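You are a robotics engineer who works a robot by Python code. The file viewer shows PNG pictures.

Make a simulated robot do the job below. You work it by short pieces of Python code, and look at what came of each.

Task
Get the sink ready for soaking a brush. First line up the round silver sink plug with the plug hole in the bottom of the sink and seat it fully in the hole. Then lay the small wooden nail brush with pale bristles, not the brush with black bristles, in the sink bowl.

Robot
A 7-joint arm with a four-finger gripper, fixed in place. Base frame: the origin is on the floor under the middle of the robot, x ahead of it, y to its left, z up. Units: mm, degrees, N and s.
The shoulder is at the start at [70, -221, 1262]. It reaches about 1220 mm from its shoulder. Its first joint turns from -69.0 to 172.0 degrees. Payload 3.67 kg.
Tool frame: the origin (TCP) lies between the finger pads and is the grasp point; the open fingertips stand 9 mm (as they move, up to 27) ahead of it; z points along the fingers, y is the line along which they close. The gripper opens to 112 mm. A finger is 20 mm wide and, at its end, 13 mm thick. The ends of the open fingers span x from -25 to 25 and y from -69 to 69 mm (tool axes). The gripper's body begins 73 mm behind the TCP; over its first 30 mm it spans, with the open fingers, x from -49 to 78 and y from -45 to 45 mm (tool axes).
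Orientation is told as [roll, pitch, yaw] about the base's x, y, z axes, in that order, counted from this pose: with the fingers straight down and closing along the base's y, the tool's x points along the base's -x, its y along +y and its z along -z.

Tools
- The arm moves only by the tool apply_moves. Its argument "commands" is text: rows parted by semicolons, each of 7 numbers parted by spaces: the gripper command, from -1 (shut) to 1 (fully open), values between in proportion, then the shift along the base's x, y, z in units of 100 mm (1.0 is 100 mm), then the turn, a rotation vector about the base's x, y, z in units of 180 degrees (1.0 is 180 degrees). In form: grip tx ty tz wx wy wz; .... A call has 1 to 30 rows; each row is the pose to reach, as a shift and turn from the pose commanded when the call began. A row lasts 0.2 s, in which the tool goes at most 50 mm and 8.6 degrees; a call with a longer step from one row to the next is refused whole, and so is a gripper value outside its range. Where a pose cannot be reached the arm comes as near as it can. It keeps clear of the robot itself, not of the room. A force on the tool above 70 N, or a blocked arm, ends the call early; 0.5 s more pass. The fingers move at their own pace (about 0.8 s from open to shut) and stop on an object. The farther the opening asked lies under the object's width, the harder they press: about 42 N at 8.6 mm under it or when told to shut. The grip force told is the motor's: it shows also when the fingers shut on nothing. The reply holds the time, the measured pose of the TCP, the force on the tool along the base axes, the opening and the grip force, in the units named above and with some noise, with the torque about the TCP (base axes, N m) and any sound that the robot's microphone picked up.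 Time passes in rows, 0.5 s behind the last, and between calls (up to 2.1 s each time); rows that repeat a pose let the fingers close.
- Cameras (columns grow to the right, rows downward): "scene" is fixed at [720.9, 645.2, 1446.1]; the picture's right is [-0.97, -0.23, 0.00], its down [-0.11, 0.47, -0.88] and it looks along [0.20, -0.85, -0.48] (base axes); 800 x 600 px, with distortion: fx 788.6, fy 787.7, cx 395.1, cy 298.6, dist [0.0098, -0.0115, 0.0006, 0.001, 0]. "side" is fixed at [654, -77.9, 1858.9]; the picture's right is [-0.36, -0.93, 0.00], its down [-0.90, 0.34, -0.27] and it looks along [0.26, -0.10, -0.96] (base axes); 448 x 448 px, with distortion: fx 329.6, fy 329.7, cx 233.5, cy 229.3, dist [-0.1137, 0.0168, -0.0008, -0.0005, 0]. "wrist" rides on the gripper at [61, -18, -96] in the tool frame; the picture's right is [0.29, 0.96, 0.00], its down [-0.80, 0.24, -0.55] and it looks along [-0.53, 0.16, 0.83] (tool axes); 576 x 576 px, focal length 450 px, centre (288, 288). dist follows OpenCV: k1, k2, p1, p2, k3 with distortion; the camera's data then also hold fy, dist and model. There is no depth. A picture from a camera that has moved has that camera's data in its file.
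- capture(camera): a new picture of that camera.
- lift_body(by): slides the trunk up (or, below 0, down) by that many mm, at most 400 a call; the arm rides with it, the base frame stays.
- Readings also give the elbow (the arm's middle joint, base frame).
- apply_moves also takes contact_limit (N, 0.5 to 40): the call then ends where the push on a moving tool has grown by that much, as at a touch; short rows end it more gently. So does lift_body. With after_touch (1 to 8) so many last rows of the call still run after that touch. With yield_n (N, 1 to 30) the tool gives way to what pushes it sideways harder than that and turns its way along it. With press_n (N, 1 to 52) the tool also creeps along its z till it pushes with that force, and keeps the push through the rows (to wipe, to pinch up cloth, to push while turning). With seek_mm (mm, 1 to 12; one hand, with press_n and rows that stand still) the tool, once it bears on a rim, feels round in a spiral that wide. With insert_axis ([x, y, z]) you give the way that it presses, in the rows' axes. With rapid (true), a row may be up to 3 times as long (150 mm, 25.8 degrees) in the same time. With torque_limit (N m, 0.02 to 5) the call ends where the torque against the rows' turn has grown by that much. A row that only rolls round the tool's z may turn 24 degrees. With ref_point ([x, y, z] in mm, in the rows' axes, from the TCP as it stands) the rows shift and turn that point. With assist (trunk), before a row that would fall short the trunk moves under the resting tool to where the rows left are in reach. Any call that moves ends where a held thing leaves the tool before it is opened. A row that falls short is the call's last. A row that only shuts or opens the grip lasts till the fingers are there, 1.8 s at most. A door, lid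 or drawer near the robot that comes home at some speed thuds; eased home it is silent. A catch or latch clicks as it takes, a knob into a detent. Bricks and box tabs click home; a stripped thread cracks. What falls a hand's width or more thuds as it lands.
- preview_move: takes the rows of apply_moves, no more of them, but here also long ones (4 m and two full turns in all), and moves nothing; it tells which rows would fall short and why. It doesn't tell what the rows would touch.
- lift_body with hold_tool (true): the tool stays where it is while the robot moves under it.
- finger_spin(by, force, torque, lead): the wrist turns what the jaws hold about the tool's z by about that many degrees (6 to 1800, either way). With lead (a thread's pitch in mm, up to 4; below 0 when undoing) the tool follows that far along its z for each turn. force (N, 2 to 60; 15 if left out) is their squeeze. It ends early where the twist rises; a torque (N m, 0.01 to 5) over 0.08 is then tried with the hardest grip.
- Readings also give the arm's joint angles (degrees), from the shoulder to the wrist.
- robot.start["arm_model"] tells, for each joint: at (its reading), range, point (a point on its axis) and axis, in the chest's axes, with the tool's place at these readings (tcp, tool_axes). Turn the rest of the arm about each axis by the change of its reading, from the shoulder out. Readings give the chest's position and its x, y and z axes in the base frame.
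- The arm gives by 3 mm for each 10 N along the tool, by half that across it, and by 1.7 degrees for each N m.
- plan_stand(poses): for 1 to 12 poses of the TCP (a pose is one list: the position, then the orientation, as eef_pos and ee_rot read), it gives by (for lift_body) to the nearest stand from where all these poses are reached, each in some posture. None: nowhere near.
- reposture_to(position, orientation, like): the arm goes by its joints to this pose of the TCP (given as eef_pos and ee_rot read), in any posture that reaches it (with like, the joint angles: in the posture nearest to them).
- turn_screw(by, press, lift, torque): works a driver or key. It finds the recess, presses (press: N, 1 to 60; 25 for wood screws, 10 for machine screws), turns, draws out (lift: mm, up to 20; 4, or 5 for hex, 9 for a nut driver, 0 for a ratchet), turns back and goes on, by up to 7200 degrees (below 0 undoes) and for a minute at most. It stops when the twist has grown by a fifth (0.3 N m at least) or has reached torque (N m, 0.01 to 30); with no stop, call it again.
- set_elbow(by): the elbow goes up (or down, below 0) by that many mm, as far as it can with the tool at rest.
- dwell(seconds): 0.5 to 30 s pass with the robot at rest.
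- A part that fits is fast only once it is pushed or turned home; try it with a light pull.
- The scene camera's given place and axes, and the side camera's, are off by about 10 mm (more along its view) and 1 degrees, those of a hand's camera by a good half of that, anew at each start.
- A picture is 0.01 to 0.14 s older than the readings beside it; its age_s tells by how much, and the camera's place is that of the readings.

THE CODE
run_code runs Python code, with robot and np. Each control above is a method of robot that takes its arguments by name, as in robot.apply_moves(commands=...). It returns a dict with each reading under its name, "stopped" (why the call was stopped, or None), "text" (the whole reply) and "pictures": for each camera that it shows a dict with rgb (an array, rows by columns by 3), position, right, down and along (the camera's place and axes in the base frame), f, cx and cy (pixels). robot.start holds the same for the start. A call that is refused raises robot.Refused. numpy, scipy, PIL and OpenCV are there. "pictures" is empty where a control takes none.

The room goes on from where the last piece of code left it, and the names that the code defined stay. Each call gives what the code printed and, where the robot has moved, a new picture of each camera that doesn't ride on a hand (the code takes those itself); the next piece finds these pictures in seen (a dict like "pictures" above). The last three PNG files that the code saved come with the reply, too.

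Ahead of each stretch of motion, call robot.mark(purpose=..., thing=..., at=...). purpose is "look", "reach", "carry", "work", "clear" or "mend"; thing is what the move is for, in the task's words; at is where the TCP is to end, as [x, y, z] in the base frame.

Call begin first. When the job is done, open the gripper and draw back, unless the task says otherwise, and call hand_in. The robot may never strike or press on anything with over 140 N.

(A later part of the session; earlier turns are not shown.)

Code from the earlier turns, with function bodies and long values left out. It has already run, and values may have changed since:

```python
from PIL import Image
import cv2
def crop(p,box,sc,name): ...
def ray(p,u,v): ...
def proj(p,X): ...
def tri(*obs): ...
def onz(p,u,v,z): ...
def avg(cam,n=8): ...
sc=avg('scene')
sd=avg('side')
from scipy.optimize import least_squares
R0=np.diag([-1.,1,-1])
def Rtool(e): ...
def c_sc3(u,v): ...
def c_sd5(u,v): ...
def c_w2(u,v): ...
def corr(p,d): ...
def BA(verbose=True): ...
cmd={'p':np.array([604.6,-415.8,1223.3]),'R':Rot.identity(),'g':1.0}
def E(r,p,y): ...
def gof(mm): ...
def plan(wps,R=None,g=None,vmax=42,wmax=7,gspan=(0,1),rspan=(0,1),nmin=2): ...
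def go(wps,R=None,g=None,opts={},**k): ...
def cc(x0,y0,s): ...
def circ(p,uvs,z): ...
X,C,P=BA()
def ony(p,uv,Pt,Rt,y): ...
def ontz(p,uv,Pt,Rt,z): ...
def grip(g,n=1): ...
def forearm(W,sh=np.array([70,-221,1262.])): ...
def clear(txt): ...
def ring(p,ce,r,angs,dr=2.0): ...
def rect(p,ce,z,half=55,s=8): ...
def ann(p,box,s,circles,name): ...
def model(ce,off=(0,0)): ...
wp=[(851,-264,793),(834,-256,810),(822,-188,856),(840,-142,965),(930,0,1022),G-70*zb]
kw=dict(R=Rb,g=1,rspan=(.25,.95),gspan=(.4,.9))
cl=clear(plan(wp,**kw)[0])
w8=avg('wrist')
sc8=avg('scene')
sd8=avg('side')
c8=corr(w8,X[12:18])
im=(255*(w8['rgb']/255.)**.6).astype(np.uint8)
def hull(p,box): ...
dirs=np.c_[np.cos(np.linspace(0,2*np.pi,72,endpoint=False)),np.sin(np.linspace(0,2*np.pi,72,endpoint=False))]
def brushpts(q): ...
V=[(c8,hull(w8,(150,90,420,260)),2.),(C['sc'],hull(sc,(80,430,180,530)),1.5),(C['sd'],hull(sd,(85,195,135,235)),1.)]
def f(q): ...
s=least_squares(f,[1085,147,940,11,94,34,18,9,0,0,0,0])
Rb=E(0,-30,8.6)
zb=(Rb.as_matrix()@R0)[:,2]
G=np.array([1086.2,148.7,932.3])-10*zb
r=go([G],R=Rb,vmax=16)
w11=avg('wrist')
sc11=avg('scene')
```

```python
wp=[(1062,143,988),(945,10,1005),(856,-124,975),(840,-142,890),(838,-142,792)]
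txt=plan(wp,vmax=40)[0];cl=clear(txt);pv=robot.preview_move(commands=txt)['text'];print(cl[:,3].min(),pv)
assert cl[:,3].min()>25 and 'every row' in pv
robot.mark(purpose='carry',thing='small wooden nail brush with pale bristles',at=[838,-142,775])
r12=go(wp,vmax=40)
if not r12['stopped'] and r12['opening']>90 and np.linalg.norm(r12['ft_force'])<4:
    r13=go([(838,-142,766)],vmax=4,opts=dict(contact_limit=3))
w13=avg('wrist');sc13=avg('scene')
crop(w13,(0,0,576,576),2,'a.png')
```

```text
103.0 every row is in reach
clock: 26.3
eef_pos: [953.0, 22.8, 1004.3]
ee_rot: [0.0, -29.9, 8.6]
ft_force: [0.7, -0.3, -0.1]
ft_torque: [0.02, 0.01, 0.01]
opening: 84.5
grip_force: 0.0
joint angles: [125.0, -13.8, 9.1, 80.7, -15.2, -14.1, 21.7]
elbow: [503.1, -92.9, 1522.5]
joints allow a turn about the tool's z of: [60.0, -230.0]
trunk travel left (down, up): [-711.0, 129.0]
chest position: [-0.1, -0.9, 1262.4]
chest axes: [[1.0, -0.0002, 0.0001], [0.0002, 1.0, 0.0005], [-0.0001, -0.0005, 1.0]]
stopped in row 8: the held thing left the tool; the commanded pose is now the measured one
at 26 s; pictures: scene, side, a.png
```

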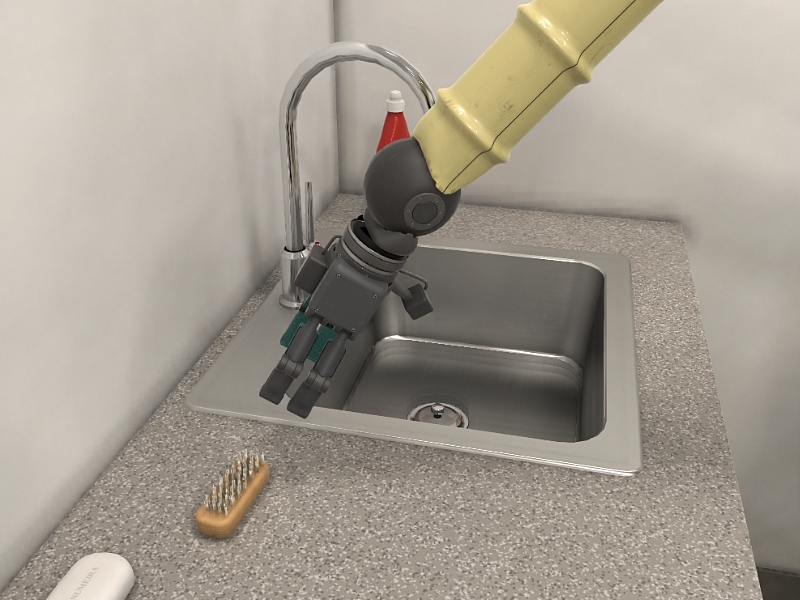

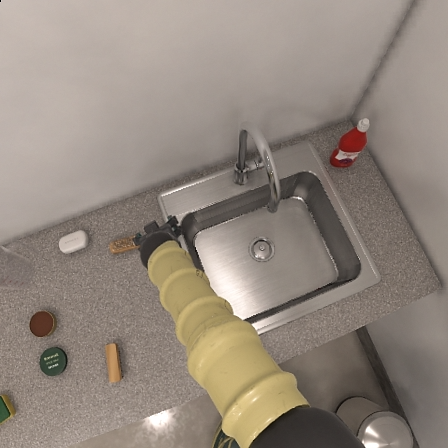

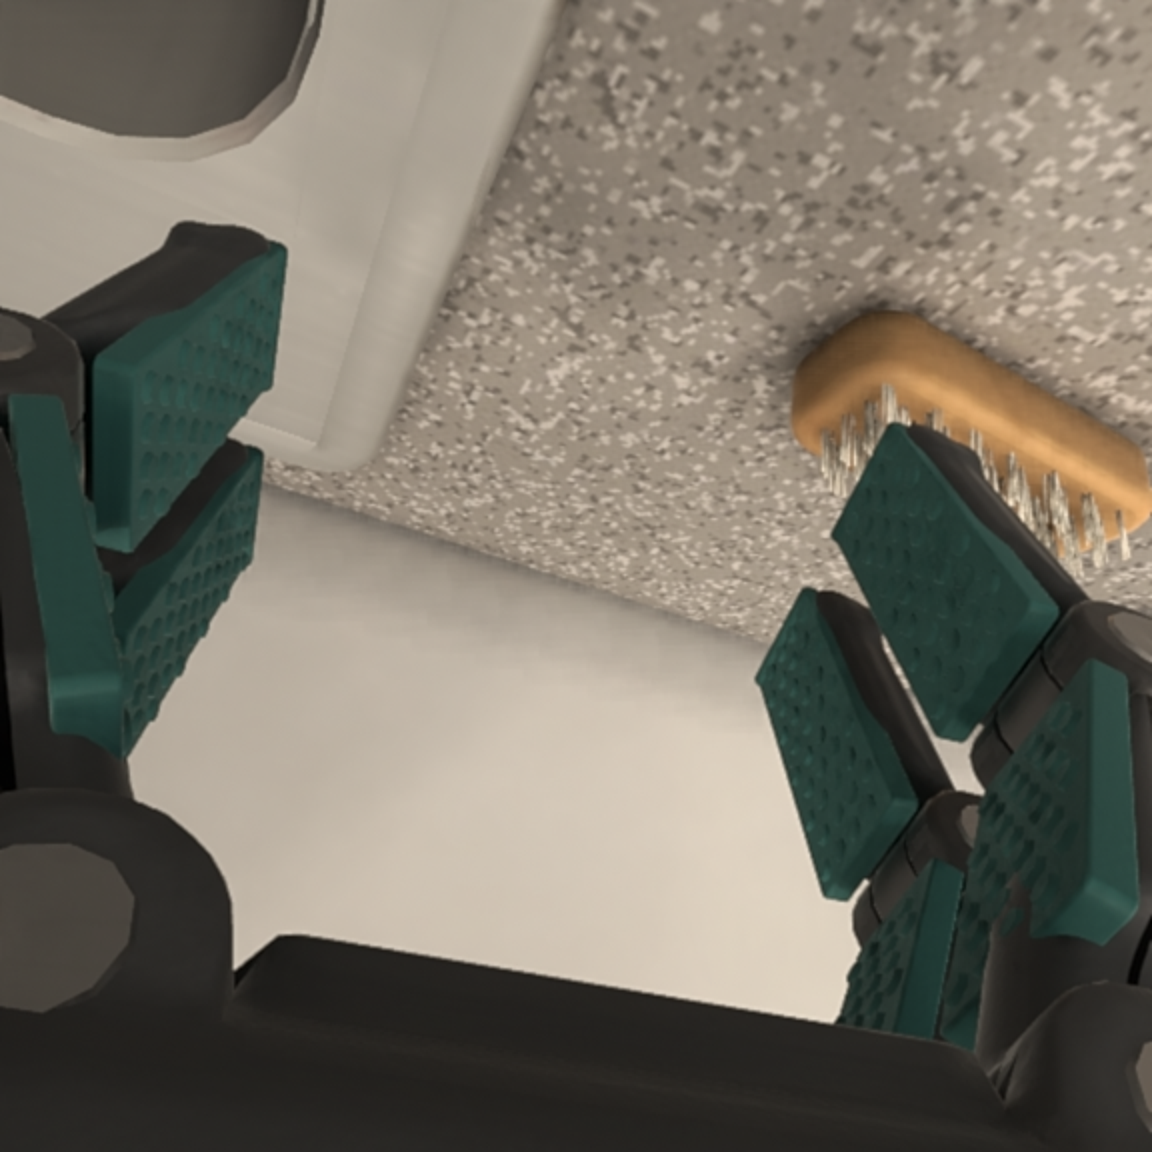

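```python
sd13=avg('side');c13=corr(w13,X[12:18]);csc=corr(sc13,X[:6]);csd=corr(sd13,X[6:12])
crop(sc13,(180,440,290,550),9,'b.png')
def ang(lo,hi):
    a=np.degrees(np.arctan2(dirs[:,1],dirs[:,0]))%360;return ((a-lo)%360)<=((hi-lo)%360)
def hull2(p,box):
    h=cv2.cvtColor(p['rgb'],cv2.COLOR_RGB2HSV);m=np.zeros(h.shape[:2],np.uint8)
    x0,y0,x1,y1=box;m[y0:y1,x0:x1]=(h[y0:y1,x0:x1,1]>85)&(h[y0:y1,x0:x1,0]<25)
    n,l,st,_=cv2.connectedComponentsWithStats(m);k=1+st[1:,4].argmax();v,u=np.nonzero(l==k);return np.c_[u,v].astype(float)
V=[(c13,hull2(w13,(380,140,576,300)),2.,ang(160,310)),(csc,hull2(sc13,(180,440,290,550)),1.5,ang(340,190))]
def bp(q):
    Q=brushpts([q[0],q[1],19.1,q[3],95,35.9,19.1,12.8]);Q[:,2]=q[2]+19.1-Q[:,2];return Q
def f(q):
    r=[]
    for i,(c,h,s,m) in enumerate(V):
        sh=np.zeros(2) if i==0 else np.array([1.5,-.3])
        r+=list(((((proj(c,bp(q))+sh)@dirs.T).max(0)-(h@dirs.T).max(0)-.3)/s)[m])
    return np.array(r)
s=least_squares(f,[1010,130,908.5,0]);print(s.x.round(1),np.sqrt(np.mean(s.fun**2)));B2=s.x
im=cv2.resize(w13['rgb'],None,fx=2,fy=2)
for u,v in proj(c13,bp(B2)): cv2.circle(im,(int(2*u+1),int(2*v+1)),1,(255,0,0),-1)
Image.fromarray(im[250:650,700:]).resize((904,800)).save('a.png')
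crop(sd13,(50,190,200,300),7,'c.png')
```

```text
[987.8 132.5 908.8  -4.9] 0.20728520169652012
at 26 s; pictures: b.png, a.png, c.png
```

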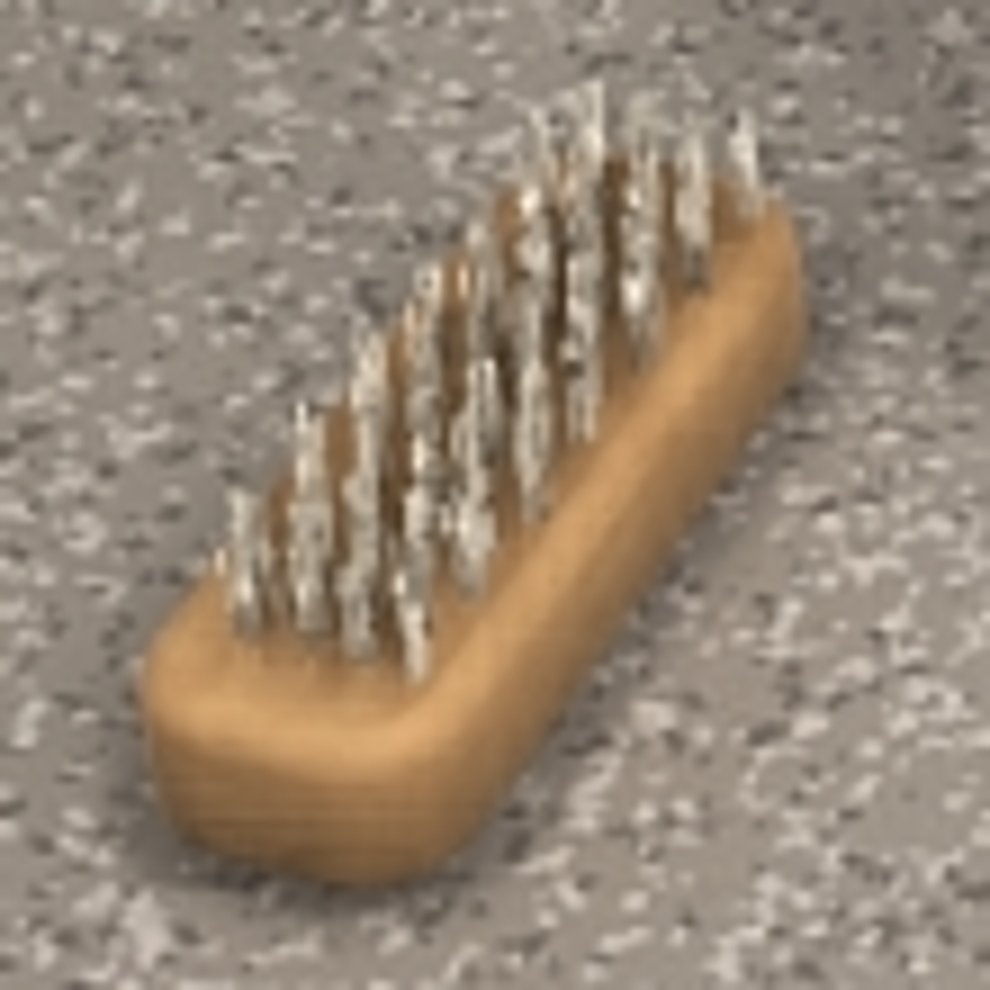

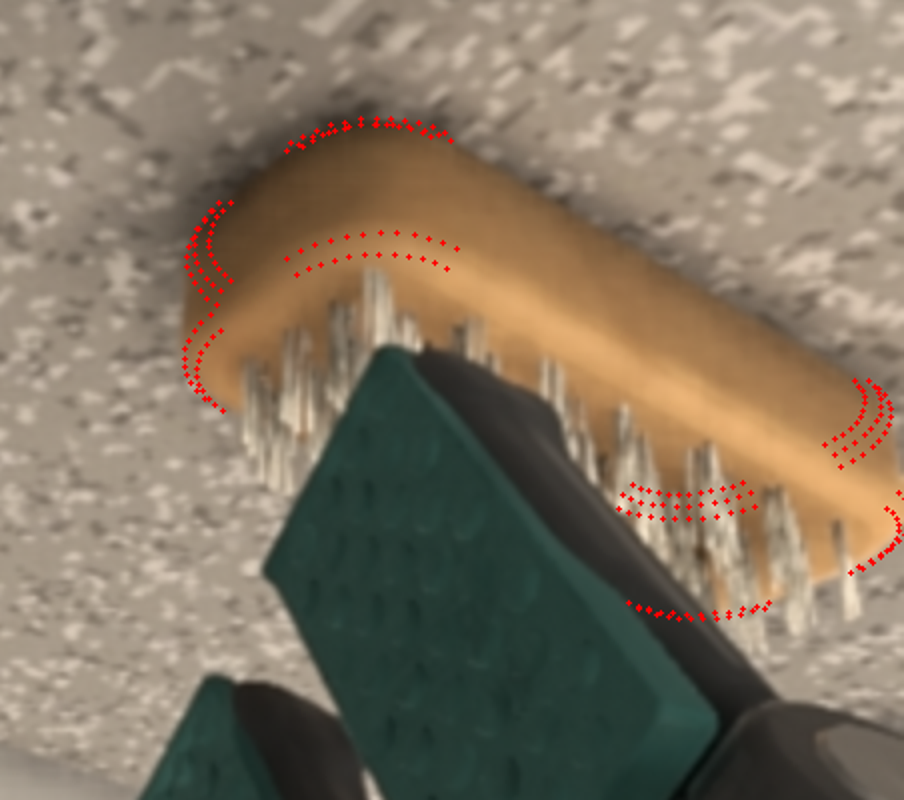

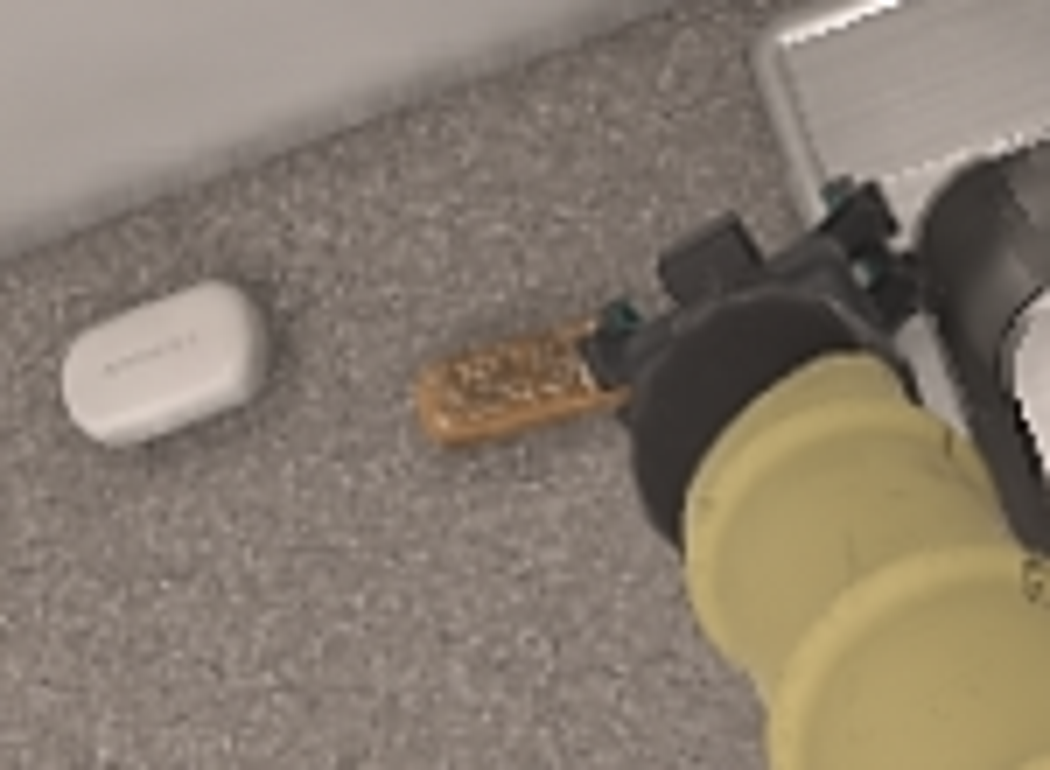

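```python
cmd.update(p=np.array(r12['eef_pos']),R=E(*r12['ee_rot']))
R2=E(0,0,85.1);G2=np.array([988.3,132.5,937.8])
wp=[(975,100,1012),(988,132,990),G2]
kw=dict(R=R2,g=gof(68),rspan=(0,.72),gspan=(0,.6),wmax=8.4,vmax=30)
txt=plan(wp,**kw)[0];pv=robot.preview_move(commands=txt)['text'];print(len(txt.split(';')),pv)
assert 'every row' in pv
robot.mark(purpose='mend',thing='small wooden nail brush with pale bristles',at=G2.tolist())
r14=go(wp,**kw)
w14=avg('wrist');sc14=avg('scene')
crop(w14,(0,0,576,576),2,'a.png');crop(sc14,(140,380,320,580),5,'b.png')
```

```text
18 every row is in reach
clock: 30.3
eef_pos: [989.4, 132.0, 938.2]
ee_rot: [0.0, -0.2, 85.2]
ft_force: [0.0, 0.3, -0.2]
ft_torque: [-0.02, -0.01, 0.03]
opening: 67.6
grip_force: 0.1
joint angles: [95.4, -14.6, 31.1, 26.8, -31.1, -71.9, -57.1]
elbow: [569.0, -74.3, 1277.6]
joints allow a turn about the tool's z of: [230.0, -120.0]
trunk travel left (down, up): [-711.0, 129.0]
chest position: [0.4, -0.4, 1262.4]
chest axes: [[1.0, 0.0, -0.0004], [0.0, 1.0, 0.0], [0.0004, 0.0, 1.0]]
at 30 s; pictures: scene, side, a.png, b.png
```

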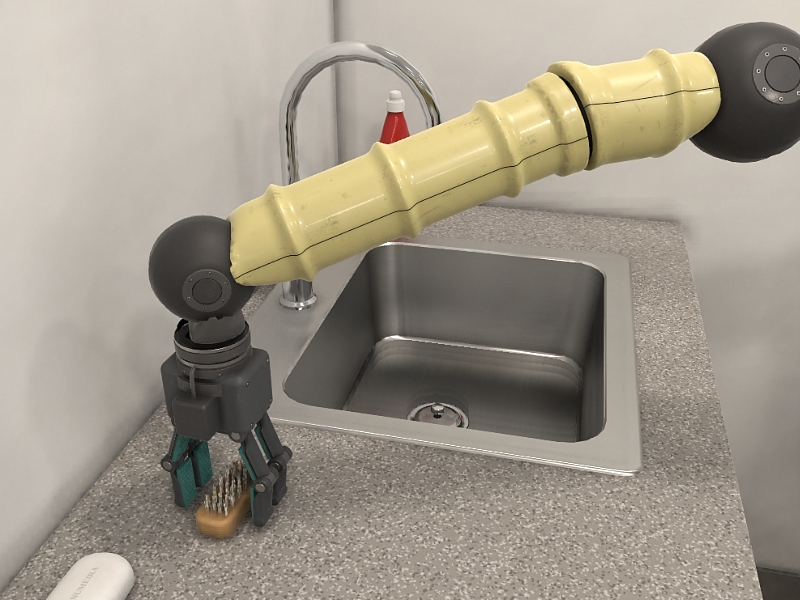

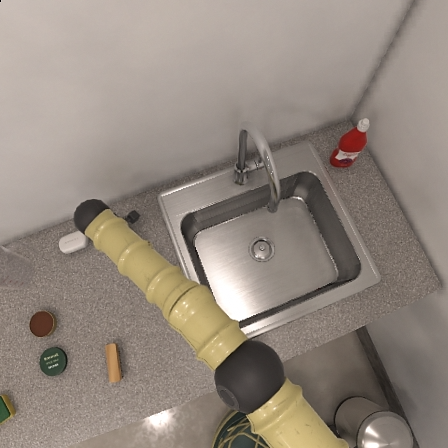

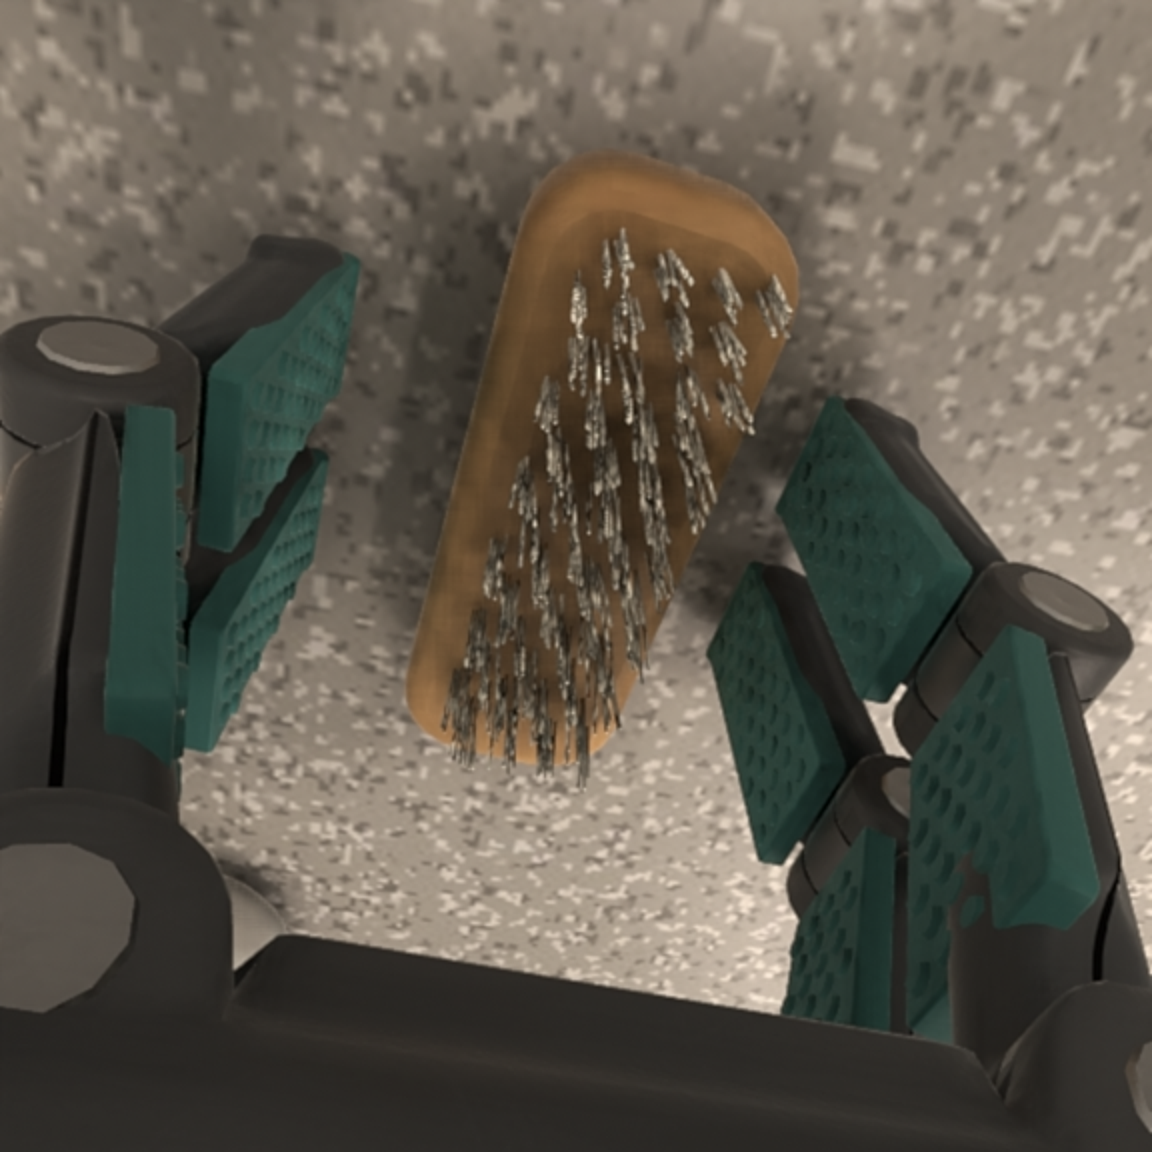

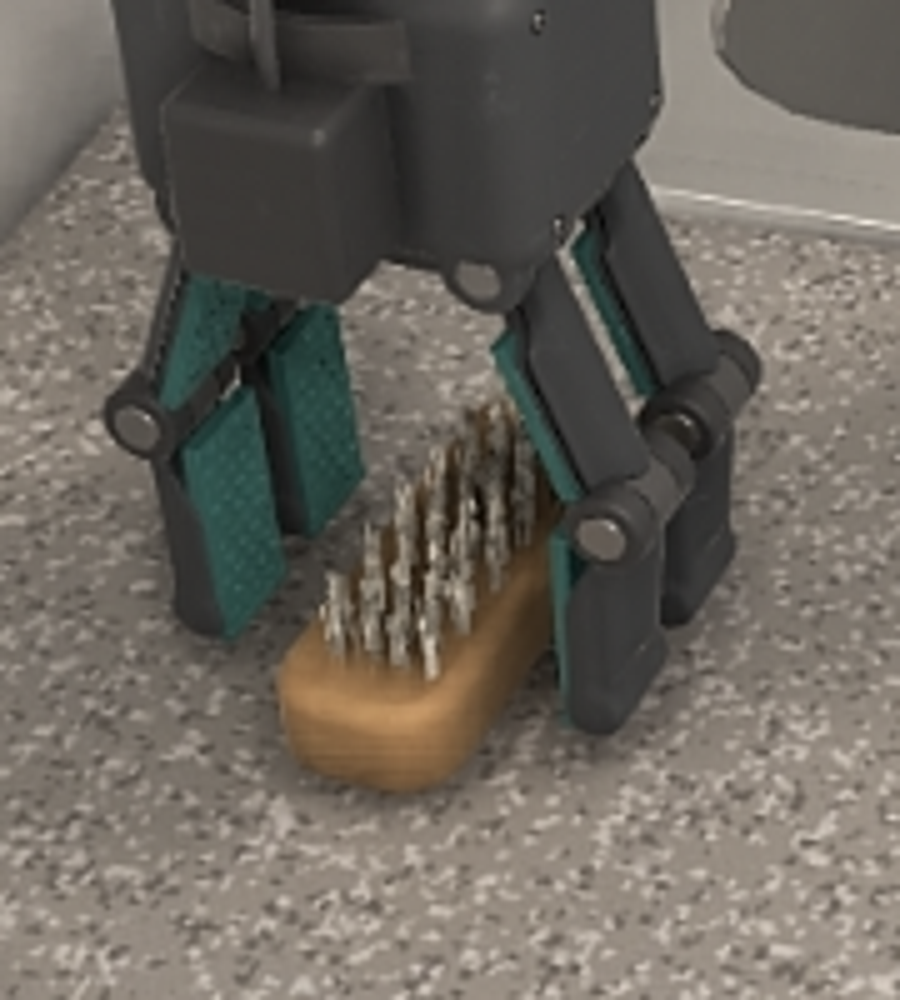

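```python
robot.mark(purpose='mend',thing='small wooden nail brush with pale bristles',at=G2.tolist())
r15=grip(gof(22))
assert 30<r15['opening']<40 and r15['grip_force']>25
wp=[(972,118,982),(885,-10,1000),(808,-132,975),(796,-147,890),(795,-147,790)]
txt=plan(wp,vmax=38)[0];cl=clear(txt);pv=robot.preview_move(commands=txt)['text'];print(cl[:,3].min(),pv)
assert cl[:,3].min()>25 and 'every row' in pv
robot.mark(purpose='carry',thing='small wooden nail brush with pale bristles',at=[795,-147,771])
r16=go(wp,vmax=38)
if not r16['stopped'] and r16['opening']>30 and np.linalg.norm(r16['ft_force'])<4:
    r17=go([(795,-147,762)],vmax=4,opts=dict(contact_limit=3))
w17=avg('wrist')
crop(w17,(0,0,576,576),2,'a.png')
```

```text
clock: 31.2
eef_pos: [989.3, 132.0, 938.0]
ee_rot: [-0.1, -0.1, 85.2]
ft_force: [0.4, -1.0, 1.2]
mean force: [0.02, -0.31, 0.21]
ft_torque: [0.01, 0.0, 0.01]
opening: 36.3
grip_force: 41.7
joint angles: [95.3, -14.7, 31.0, 26.7, -31.2, -72.0, -57.1]
elbow: [566.1, -71.4, 1276.3]
joints allow a turn about the tool's z of: [230.0, -120.0]
trunk travel left (down, up): [-711.0, 129.0]
chest position: [0.3, -0.4, 1262.4]
chest axes: [[1.0, 0.0, -0.0003], [0.0, 1.0, 0.0001], [0.0003, -0.0001, 1.0]]
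86.0 every row is in reach
clock: 35.5
eef_pos: [794.8, -148.1, 789.2]
ee_rot: [-0.1, 0.0, 85.3]
ft_force: [-0.1, 0.9, -0.7]
ft_torque: [0.02, 0.01, -0.05]
opening: 36.3
grip_force: 41.4
joint angles: [110.4, 9.0, 18.7, 88.1, -43.5, -30.8, -47.9]
elbow: [564.8, -291.9, 1410.0]
joints allow a turn about the tool's z of: [230.0, -140.0]
trunk travel left (down, up): [-711.0, 129.0]
chest position: [0.2, -0.7, 1262.1]
chest axes: [[1.0, 0.0, -0.0002], [0.0, 1.0, 0.0003], [0.0002, -0.0003, 1.0]]
clock: 37.8
eef_pos: [796.8, -147.4, 767.7]
ee_rot: [-0.1, -0.1, 85.3]
ft_force: [-0.5, -0.6, 0.8]
ft_torque: [-0.01, 0.0, -0.02]
opening: 36.3
grip_force: 41.8
joint angles: [108.3, 8.5, 18.4, 86.6, -43.5, -29.9, -48.0]
elbow: [571.8, -285.8, 1390.0]
joints allow a turn about the tool's z of: [230.0, -140.0]
trunk travel left (down, up): [-710.0, 130.0]
chest position: [0.2, -0.6, 1262.1]
chest axes: [[1.0, 0.0, -0.0001], [0.0, 1.0, 0.0003], [0.0001, -0.0003, 1.0]]
stopped in row 9: the force on the tool changed by as much as was asked; the commanded pose now lies on the row's line, as far along as the tool got
at 38 s; pictures: scene, side, a.png
```

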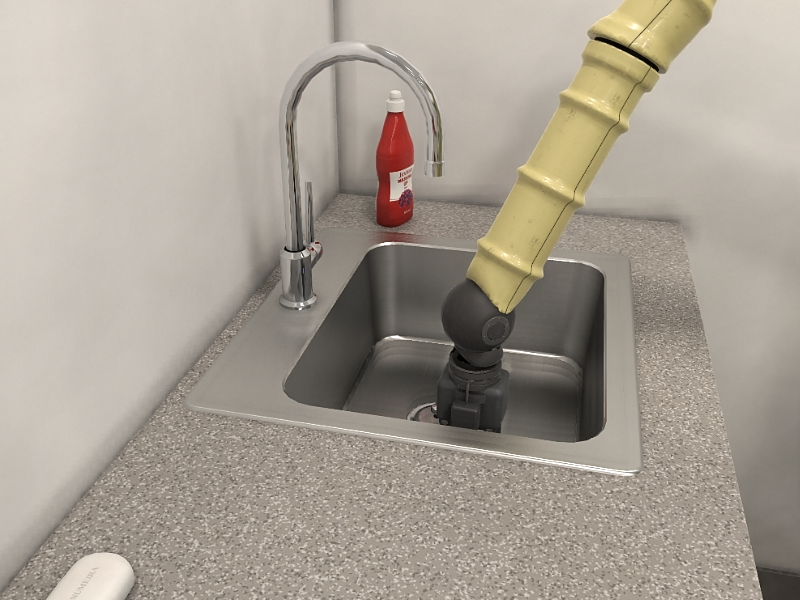

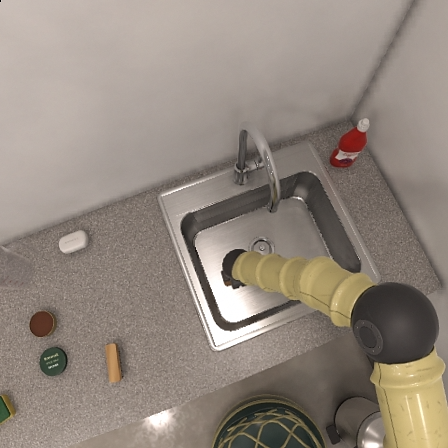

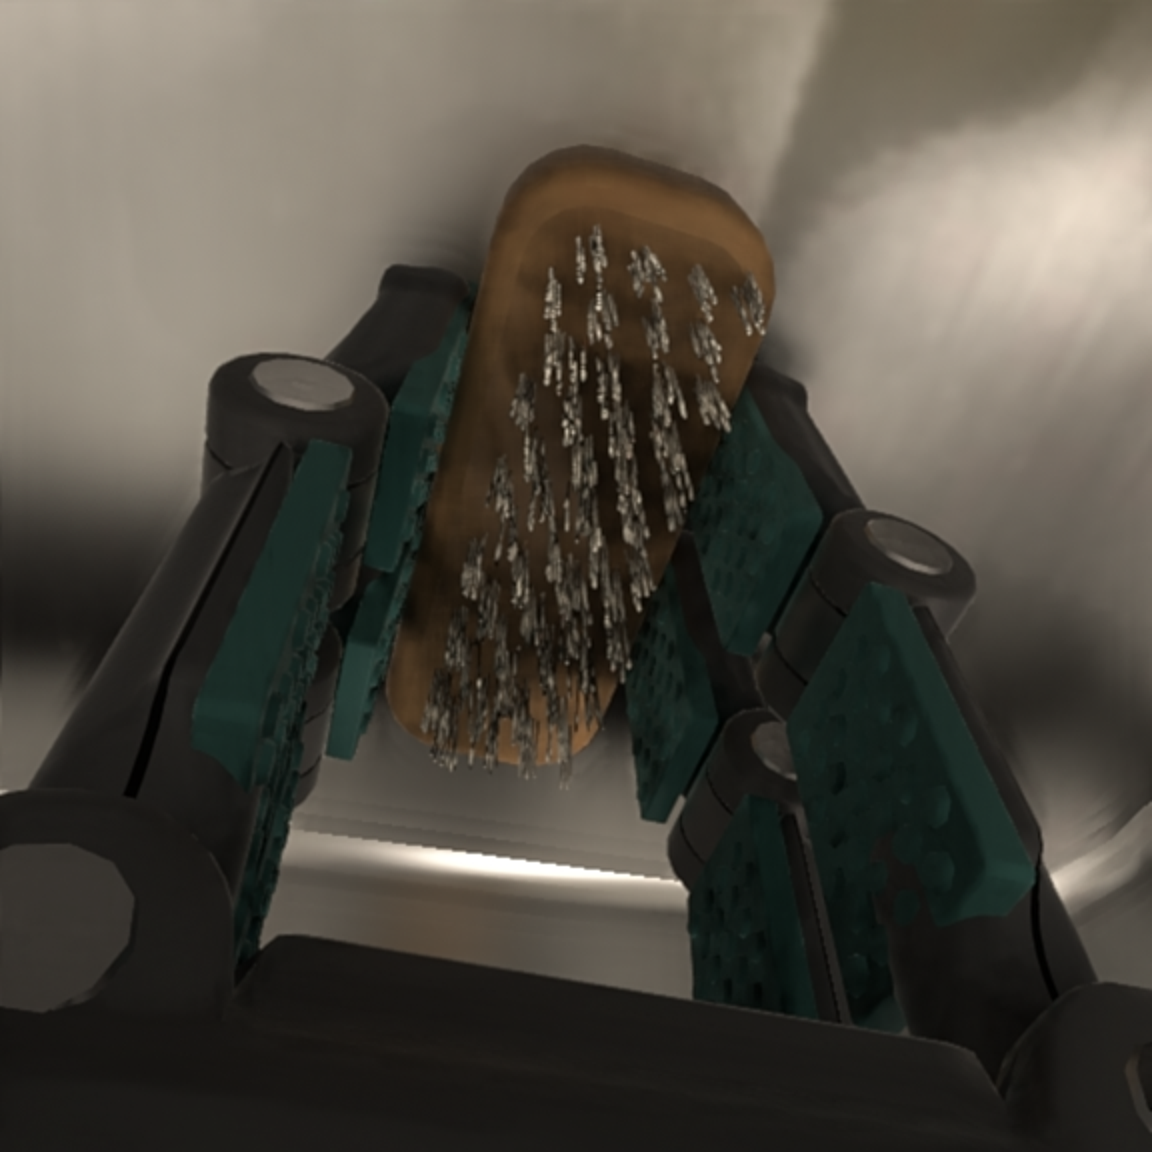

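```python
robot.mark(purpose='clear',thing='small wooden nail brush with pale bristles',at=[720,-147,1060])
grip(gof(68))
r18=go([(793,-147,860),(720,-147,1060)],g=1,gspan=(.2,.9),vmax=42)
w18=avg('wrist');sc18=avg('scene');sd18=avg('side')
crop(w18,(0,0,576,576),2,'a.png');crop(sd18,(180,180,320,330),7,'b.png')
A=Image.fromarray(sc8['rgb']).crop((400,390,475,435)).resize((750,450),Image.BICUBIC);Bm=Image.fromarray(sc18['rgb']).crop((400,390,475,435)).resize((750,450),Image.BICUBIC)
Image.fromarray(np.hstack([A,Bm])).save('c.png')
```

```text
clock: 38.3
eef_pos: [795.7, -147.1, 767.0]
ee_rot: [-0.1, -0.1, 85.3]
ft_force: [-0.5, -1.2, -0.6]
mean force: [-0.06, -0.04, 0.36]
ft_torque: [0.02, 0.0, 0.02]
opening: 68.0
grip_force: 0.1
joint angles: [108.3, 8.5, 18.5, 86.6, -43.5, -29.9, -47.9]
elbow: [569.9, -283.2, 1391.1]
joints allow a turn about the tool's z of: [230.0, -140.0]
trunk travel left (down, up): [-710.0, 130.0]
chest position: [0.3, -0.6, 1262.1]
chest axes: [[1.0, 0.0, -0.0002], [0.0, 1.0, 0.0003], [0.0002, -0.0003, 1.0]]
clock: 40.8
eef_pos: [717.5, -145.9, 1058.7]
ee_rot: [0.0, 0.0, 85.3]
ft_force: [0.4, 0.8, 1.1]
ft_torque: [-0.07, 0.02, 0.0]
opening: 110.9
grip_force: 0.0
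joint angles: [138.2, 14.7, 21.5, 107.4, -38.7, -42.1, -47.1]
elbow: [434.9, -336.3, 1616.9]
joints allow a turn about the tool's z of: [160.0, -140.0]
trunk travel left (down, up): [-710.0, 130.0]
chest position: [-0.0, -0.5, 1260.8]
chest axes: [[1.0, 0.0, -0.0001], [0.0, 1.0, 0.0003], [0.0001, -0.0003, 1.0]]
at 41 s; pictures: scene, side, a.png, b.png, c.png
```

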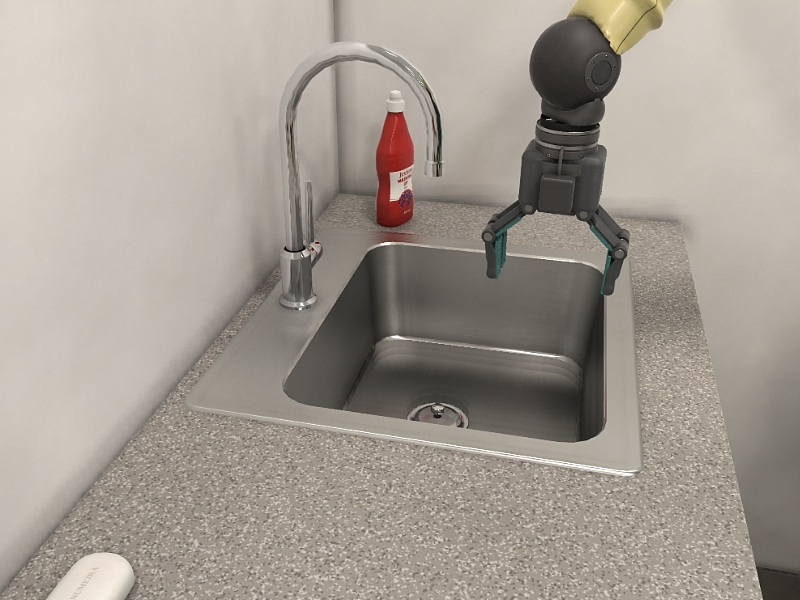

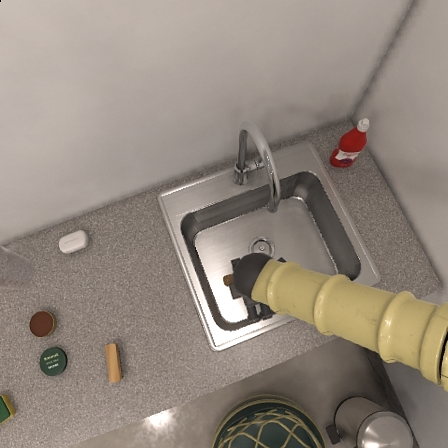

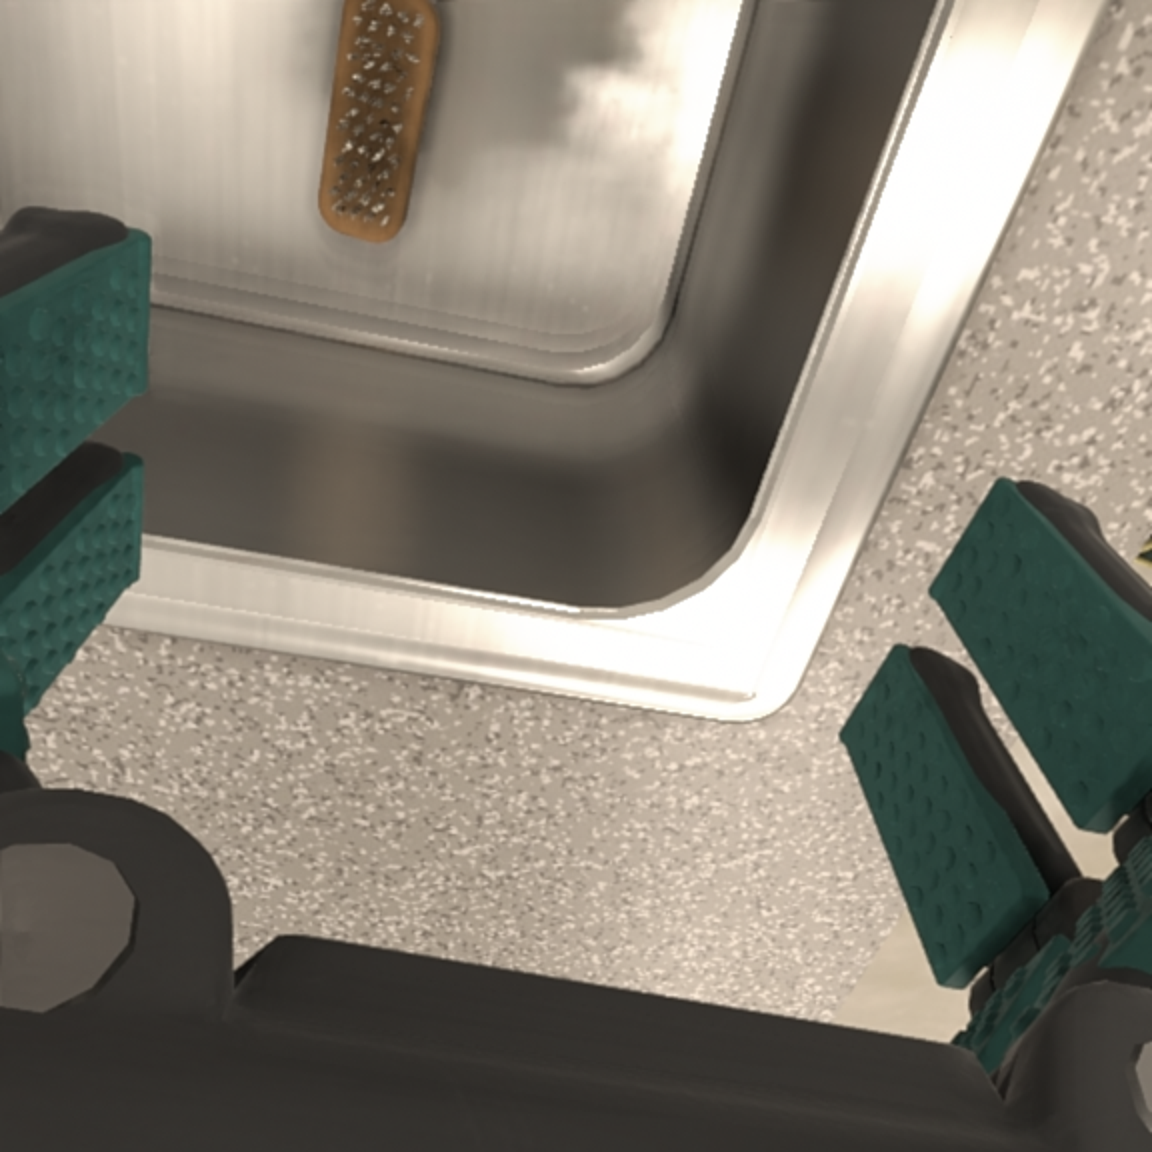

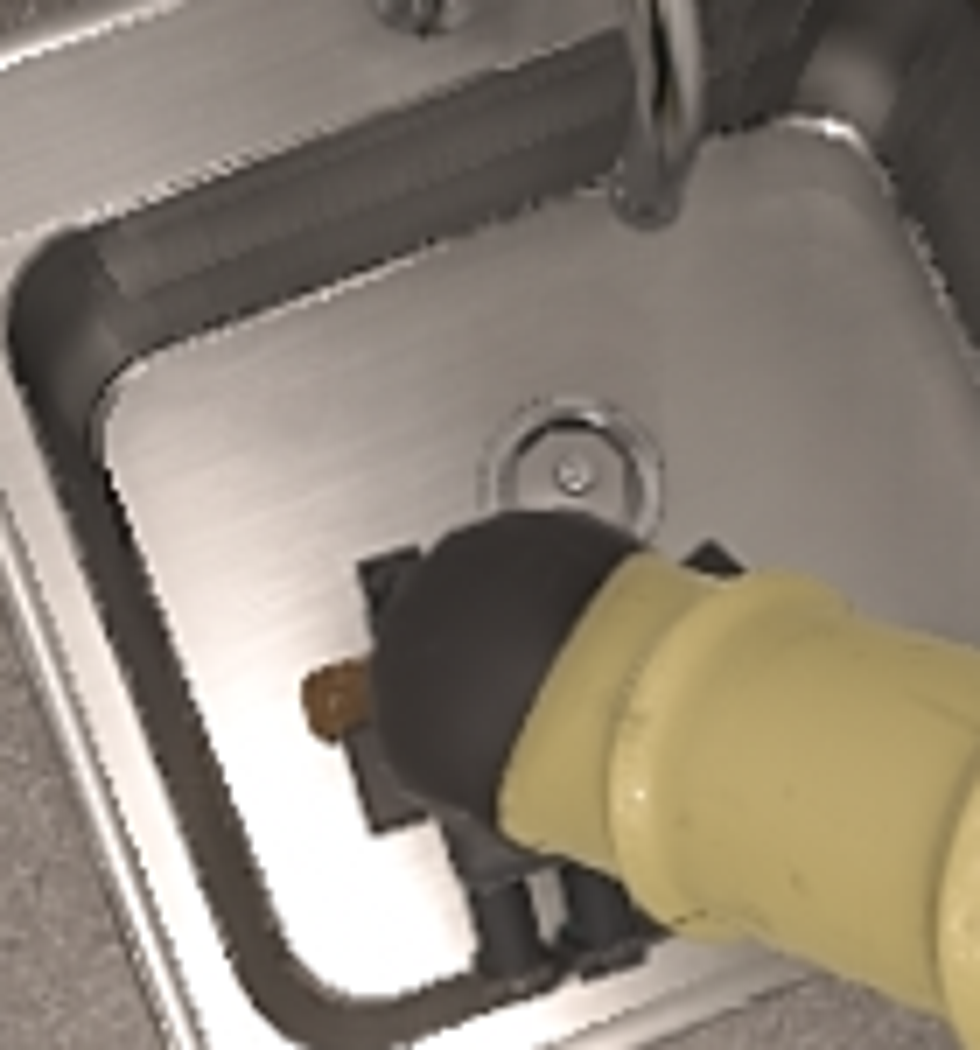

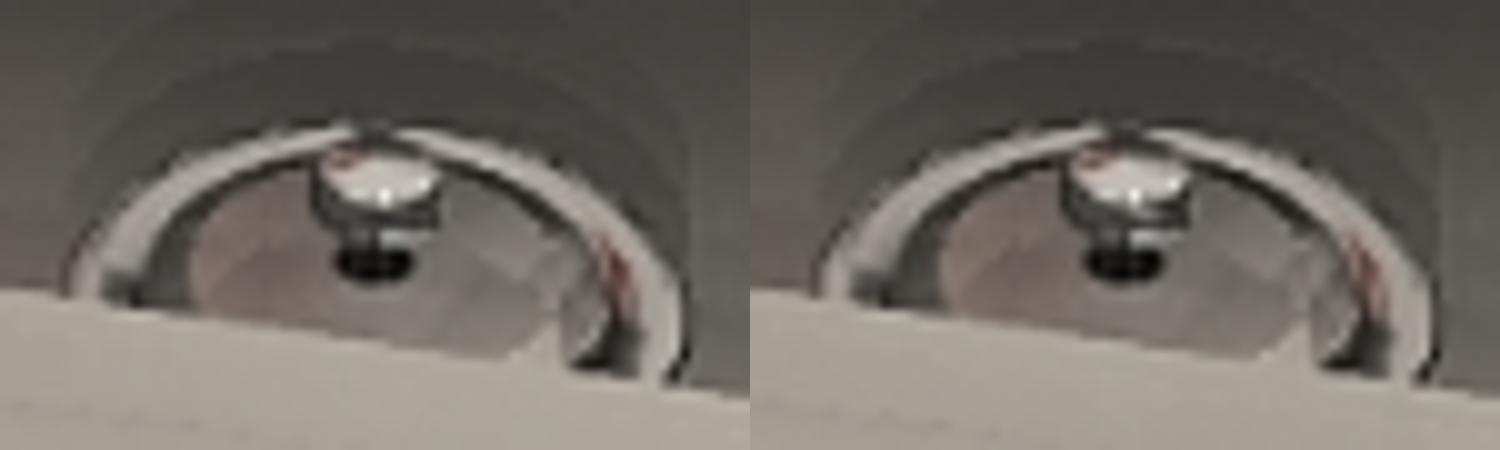

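Request:
hand_in()

```text
Handed in.
```

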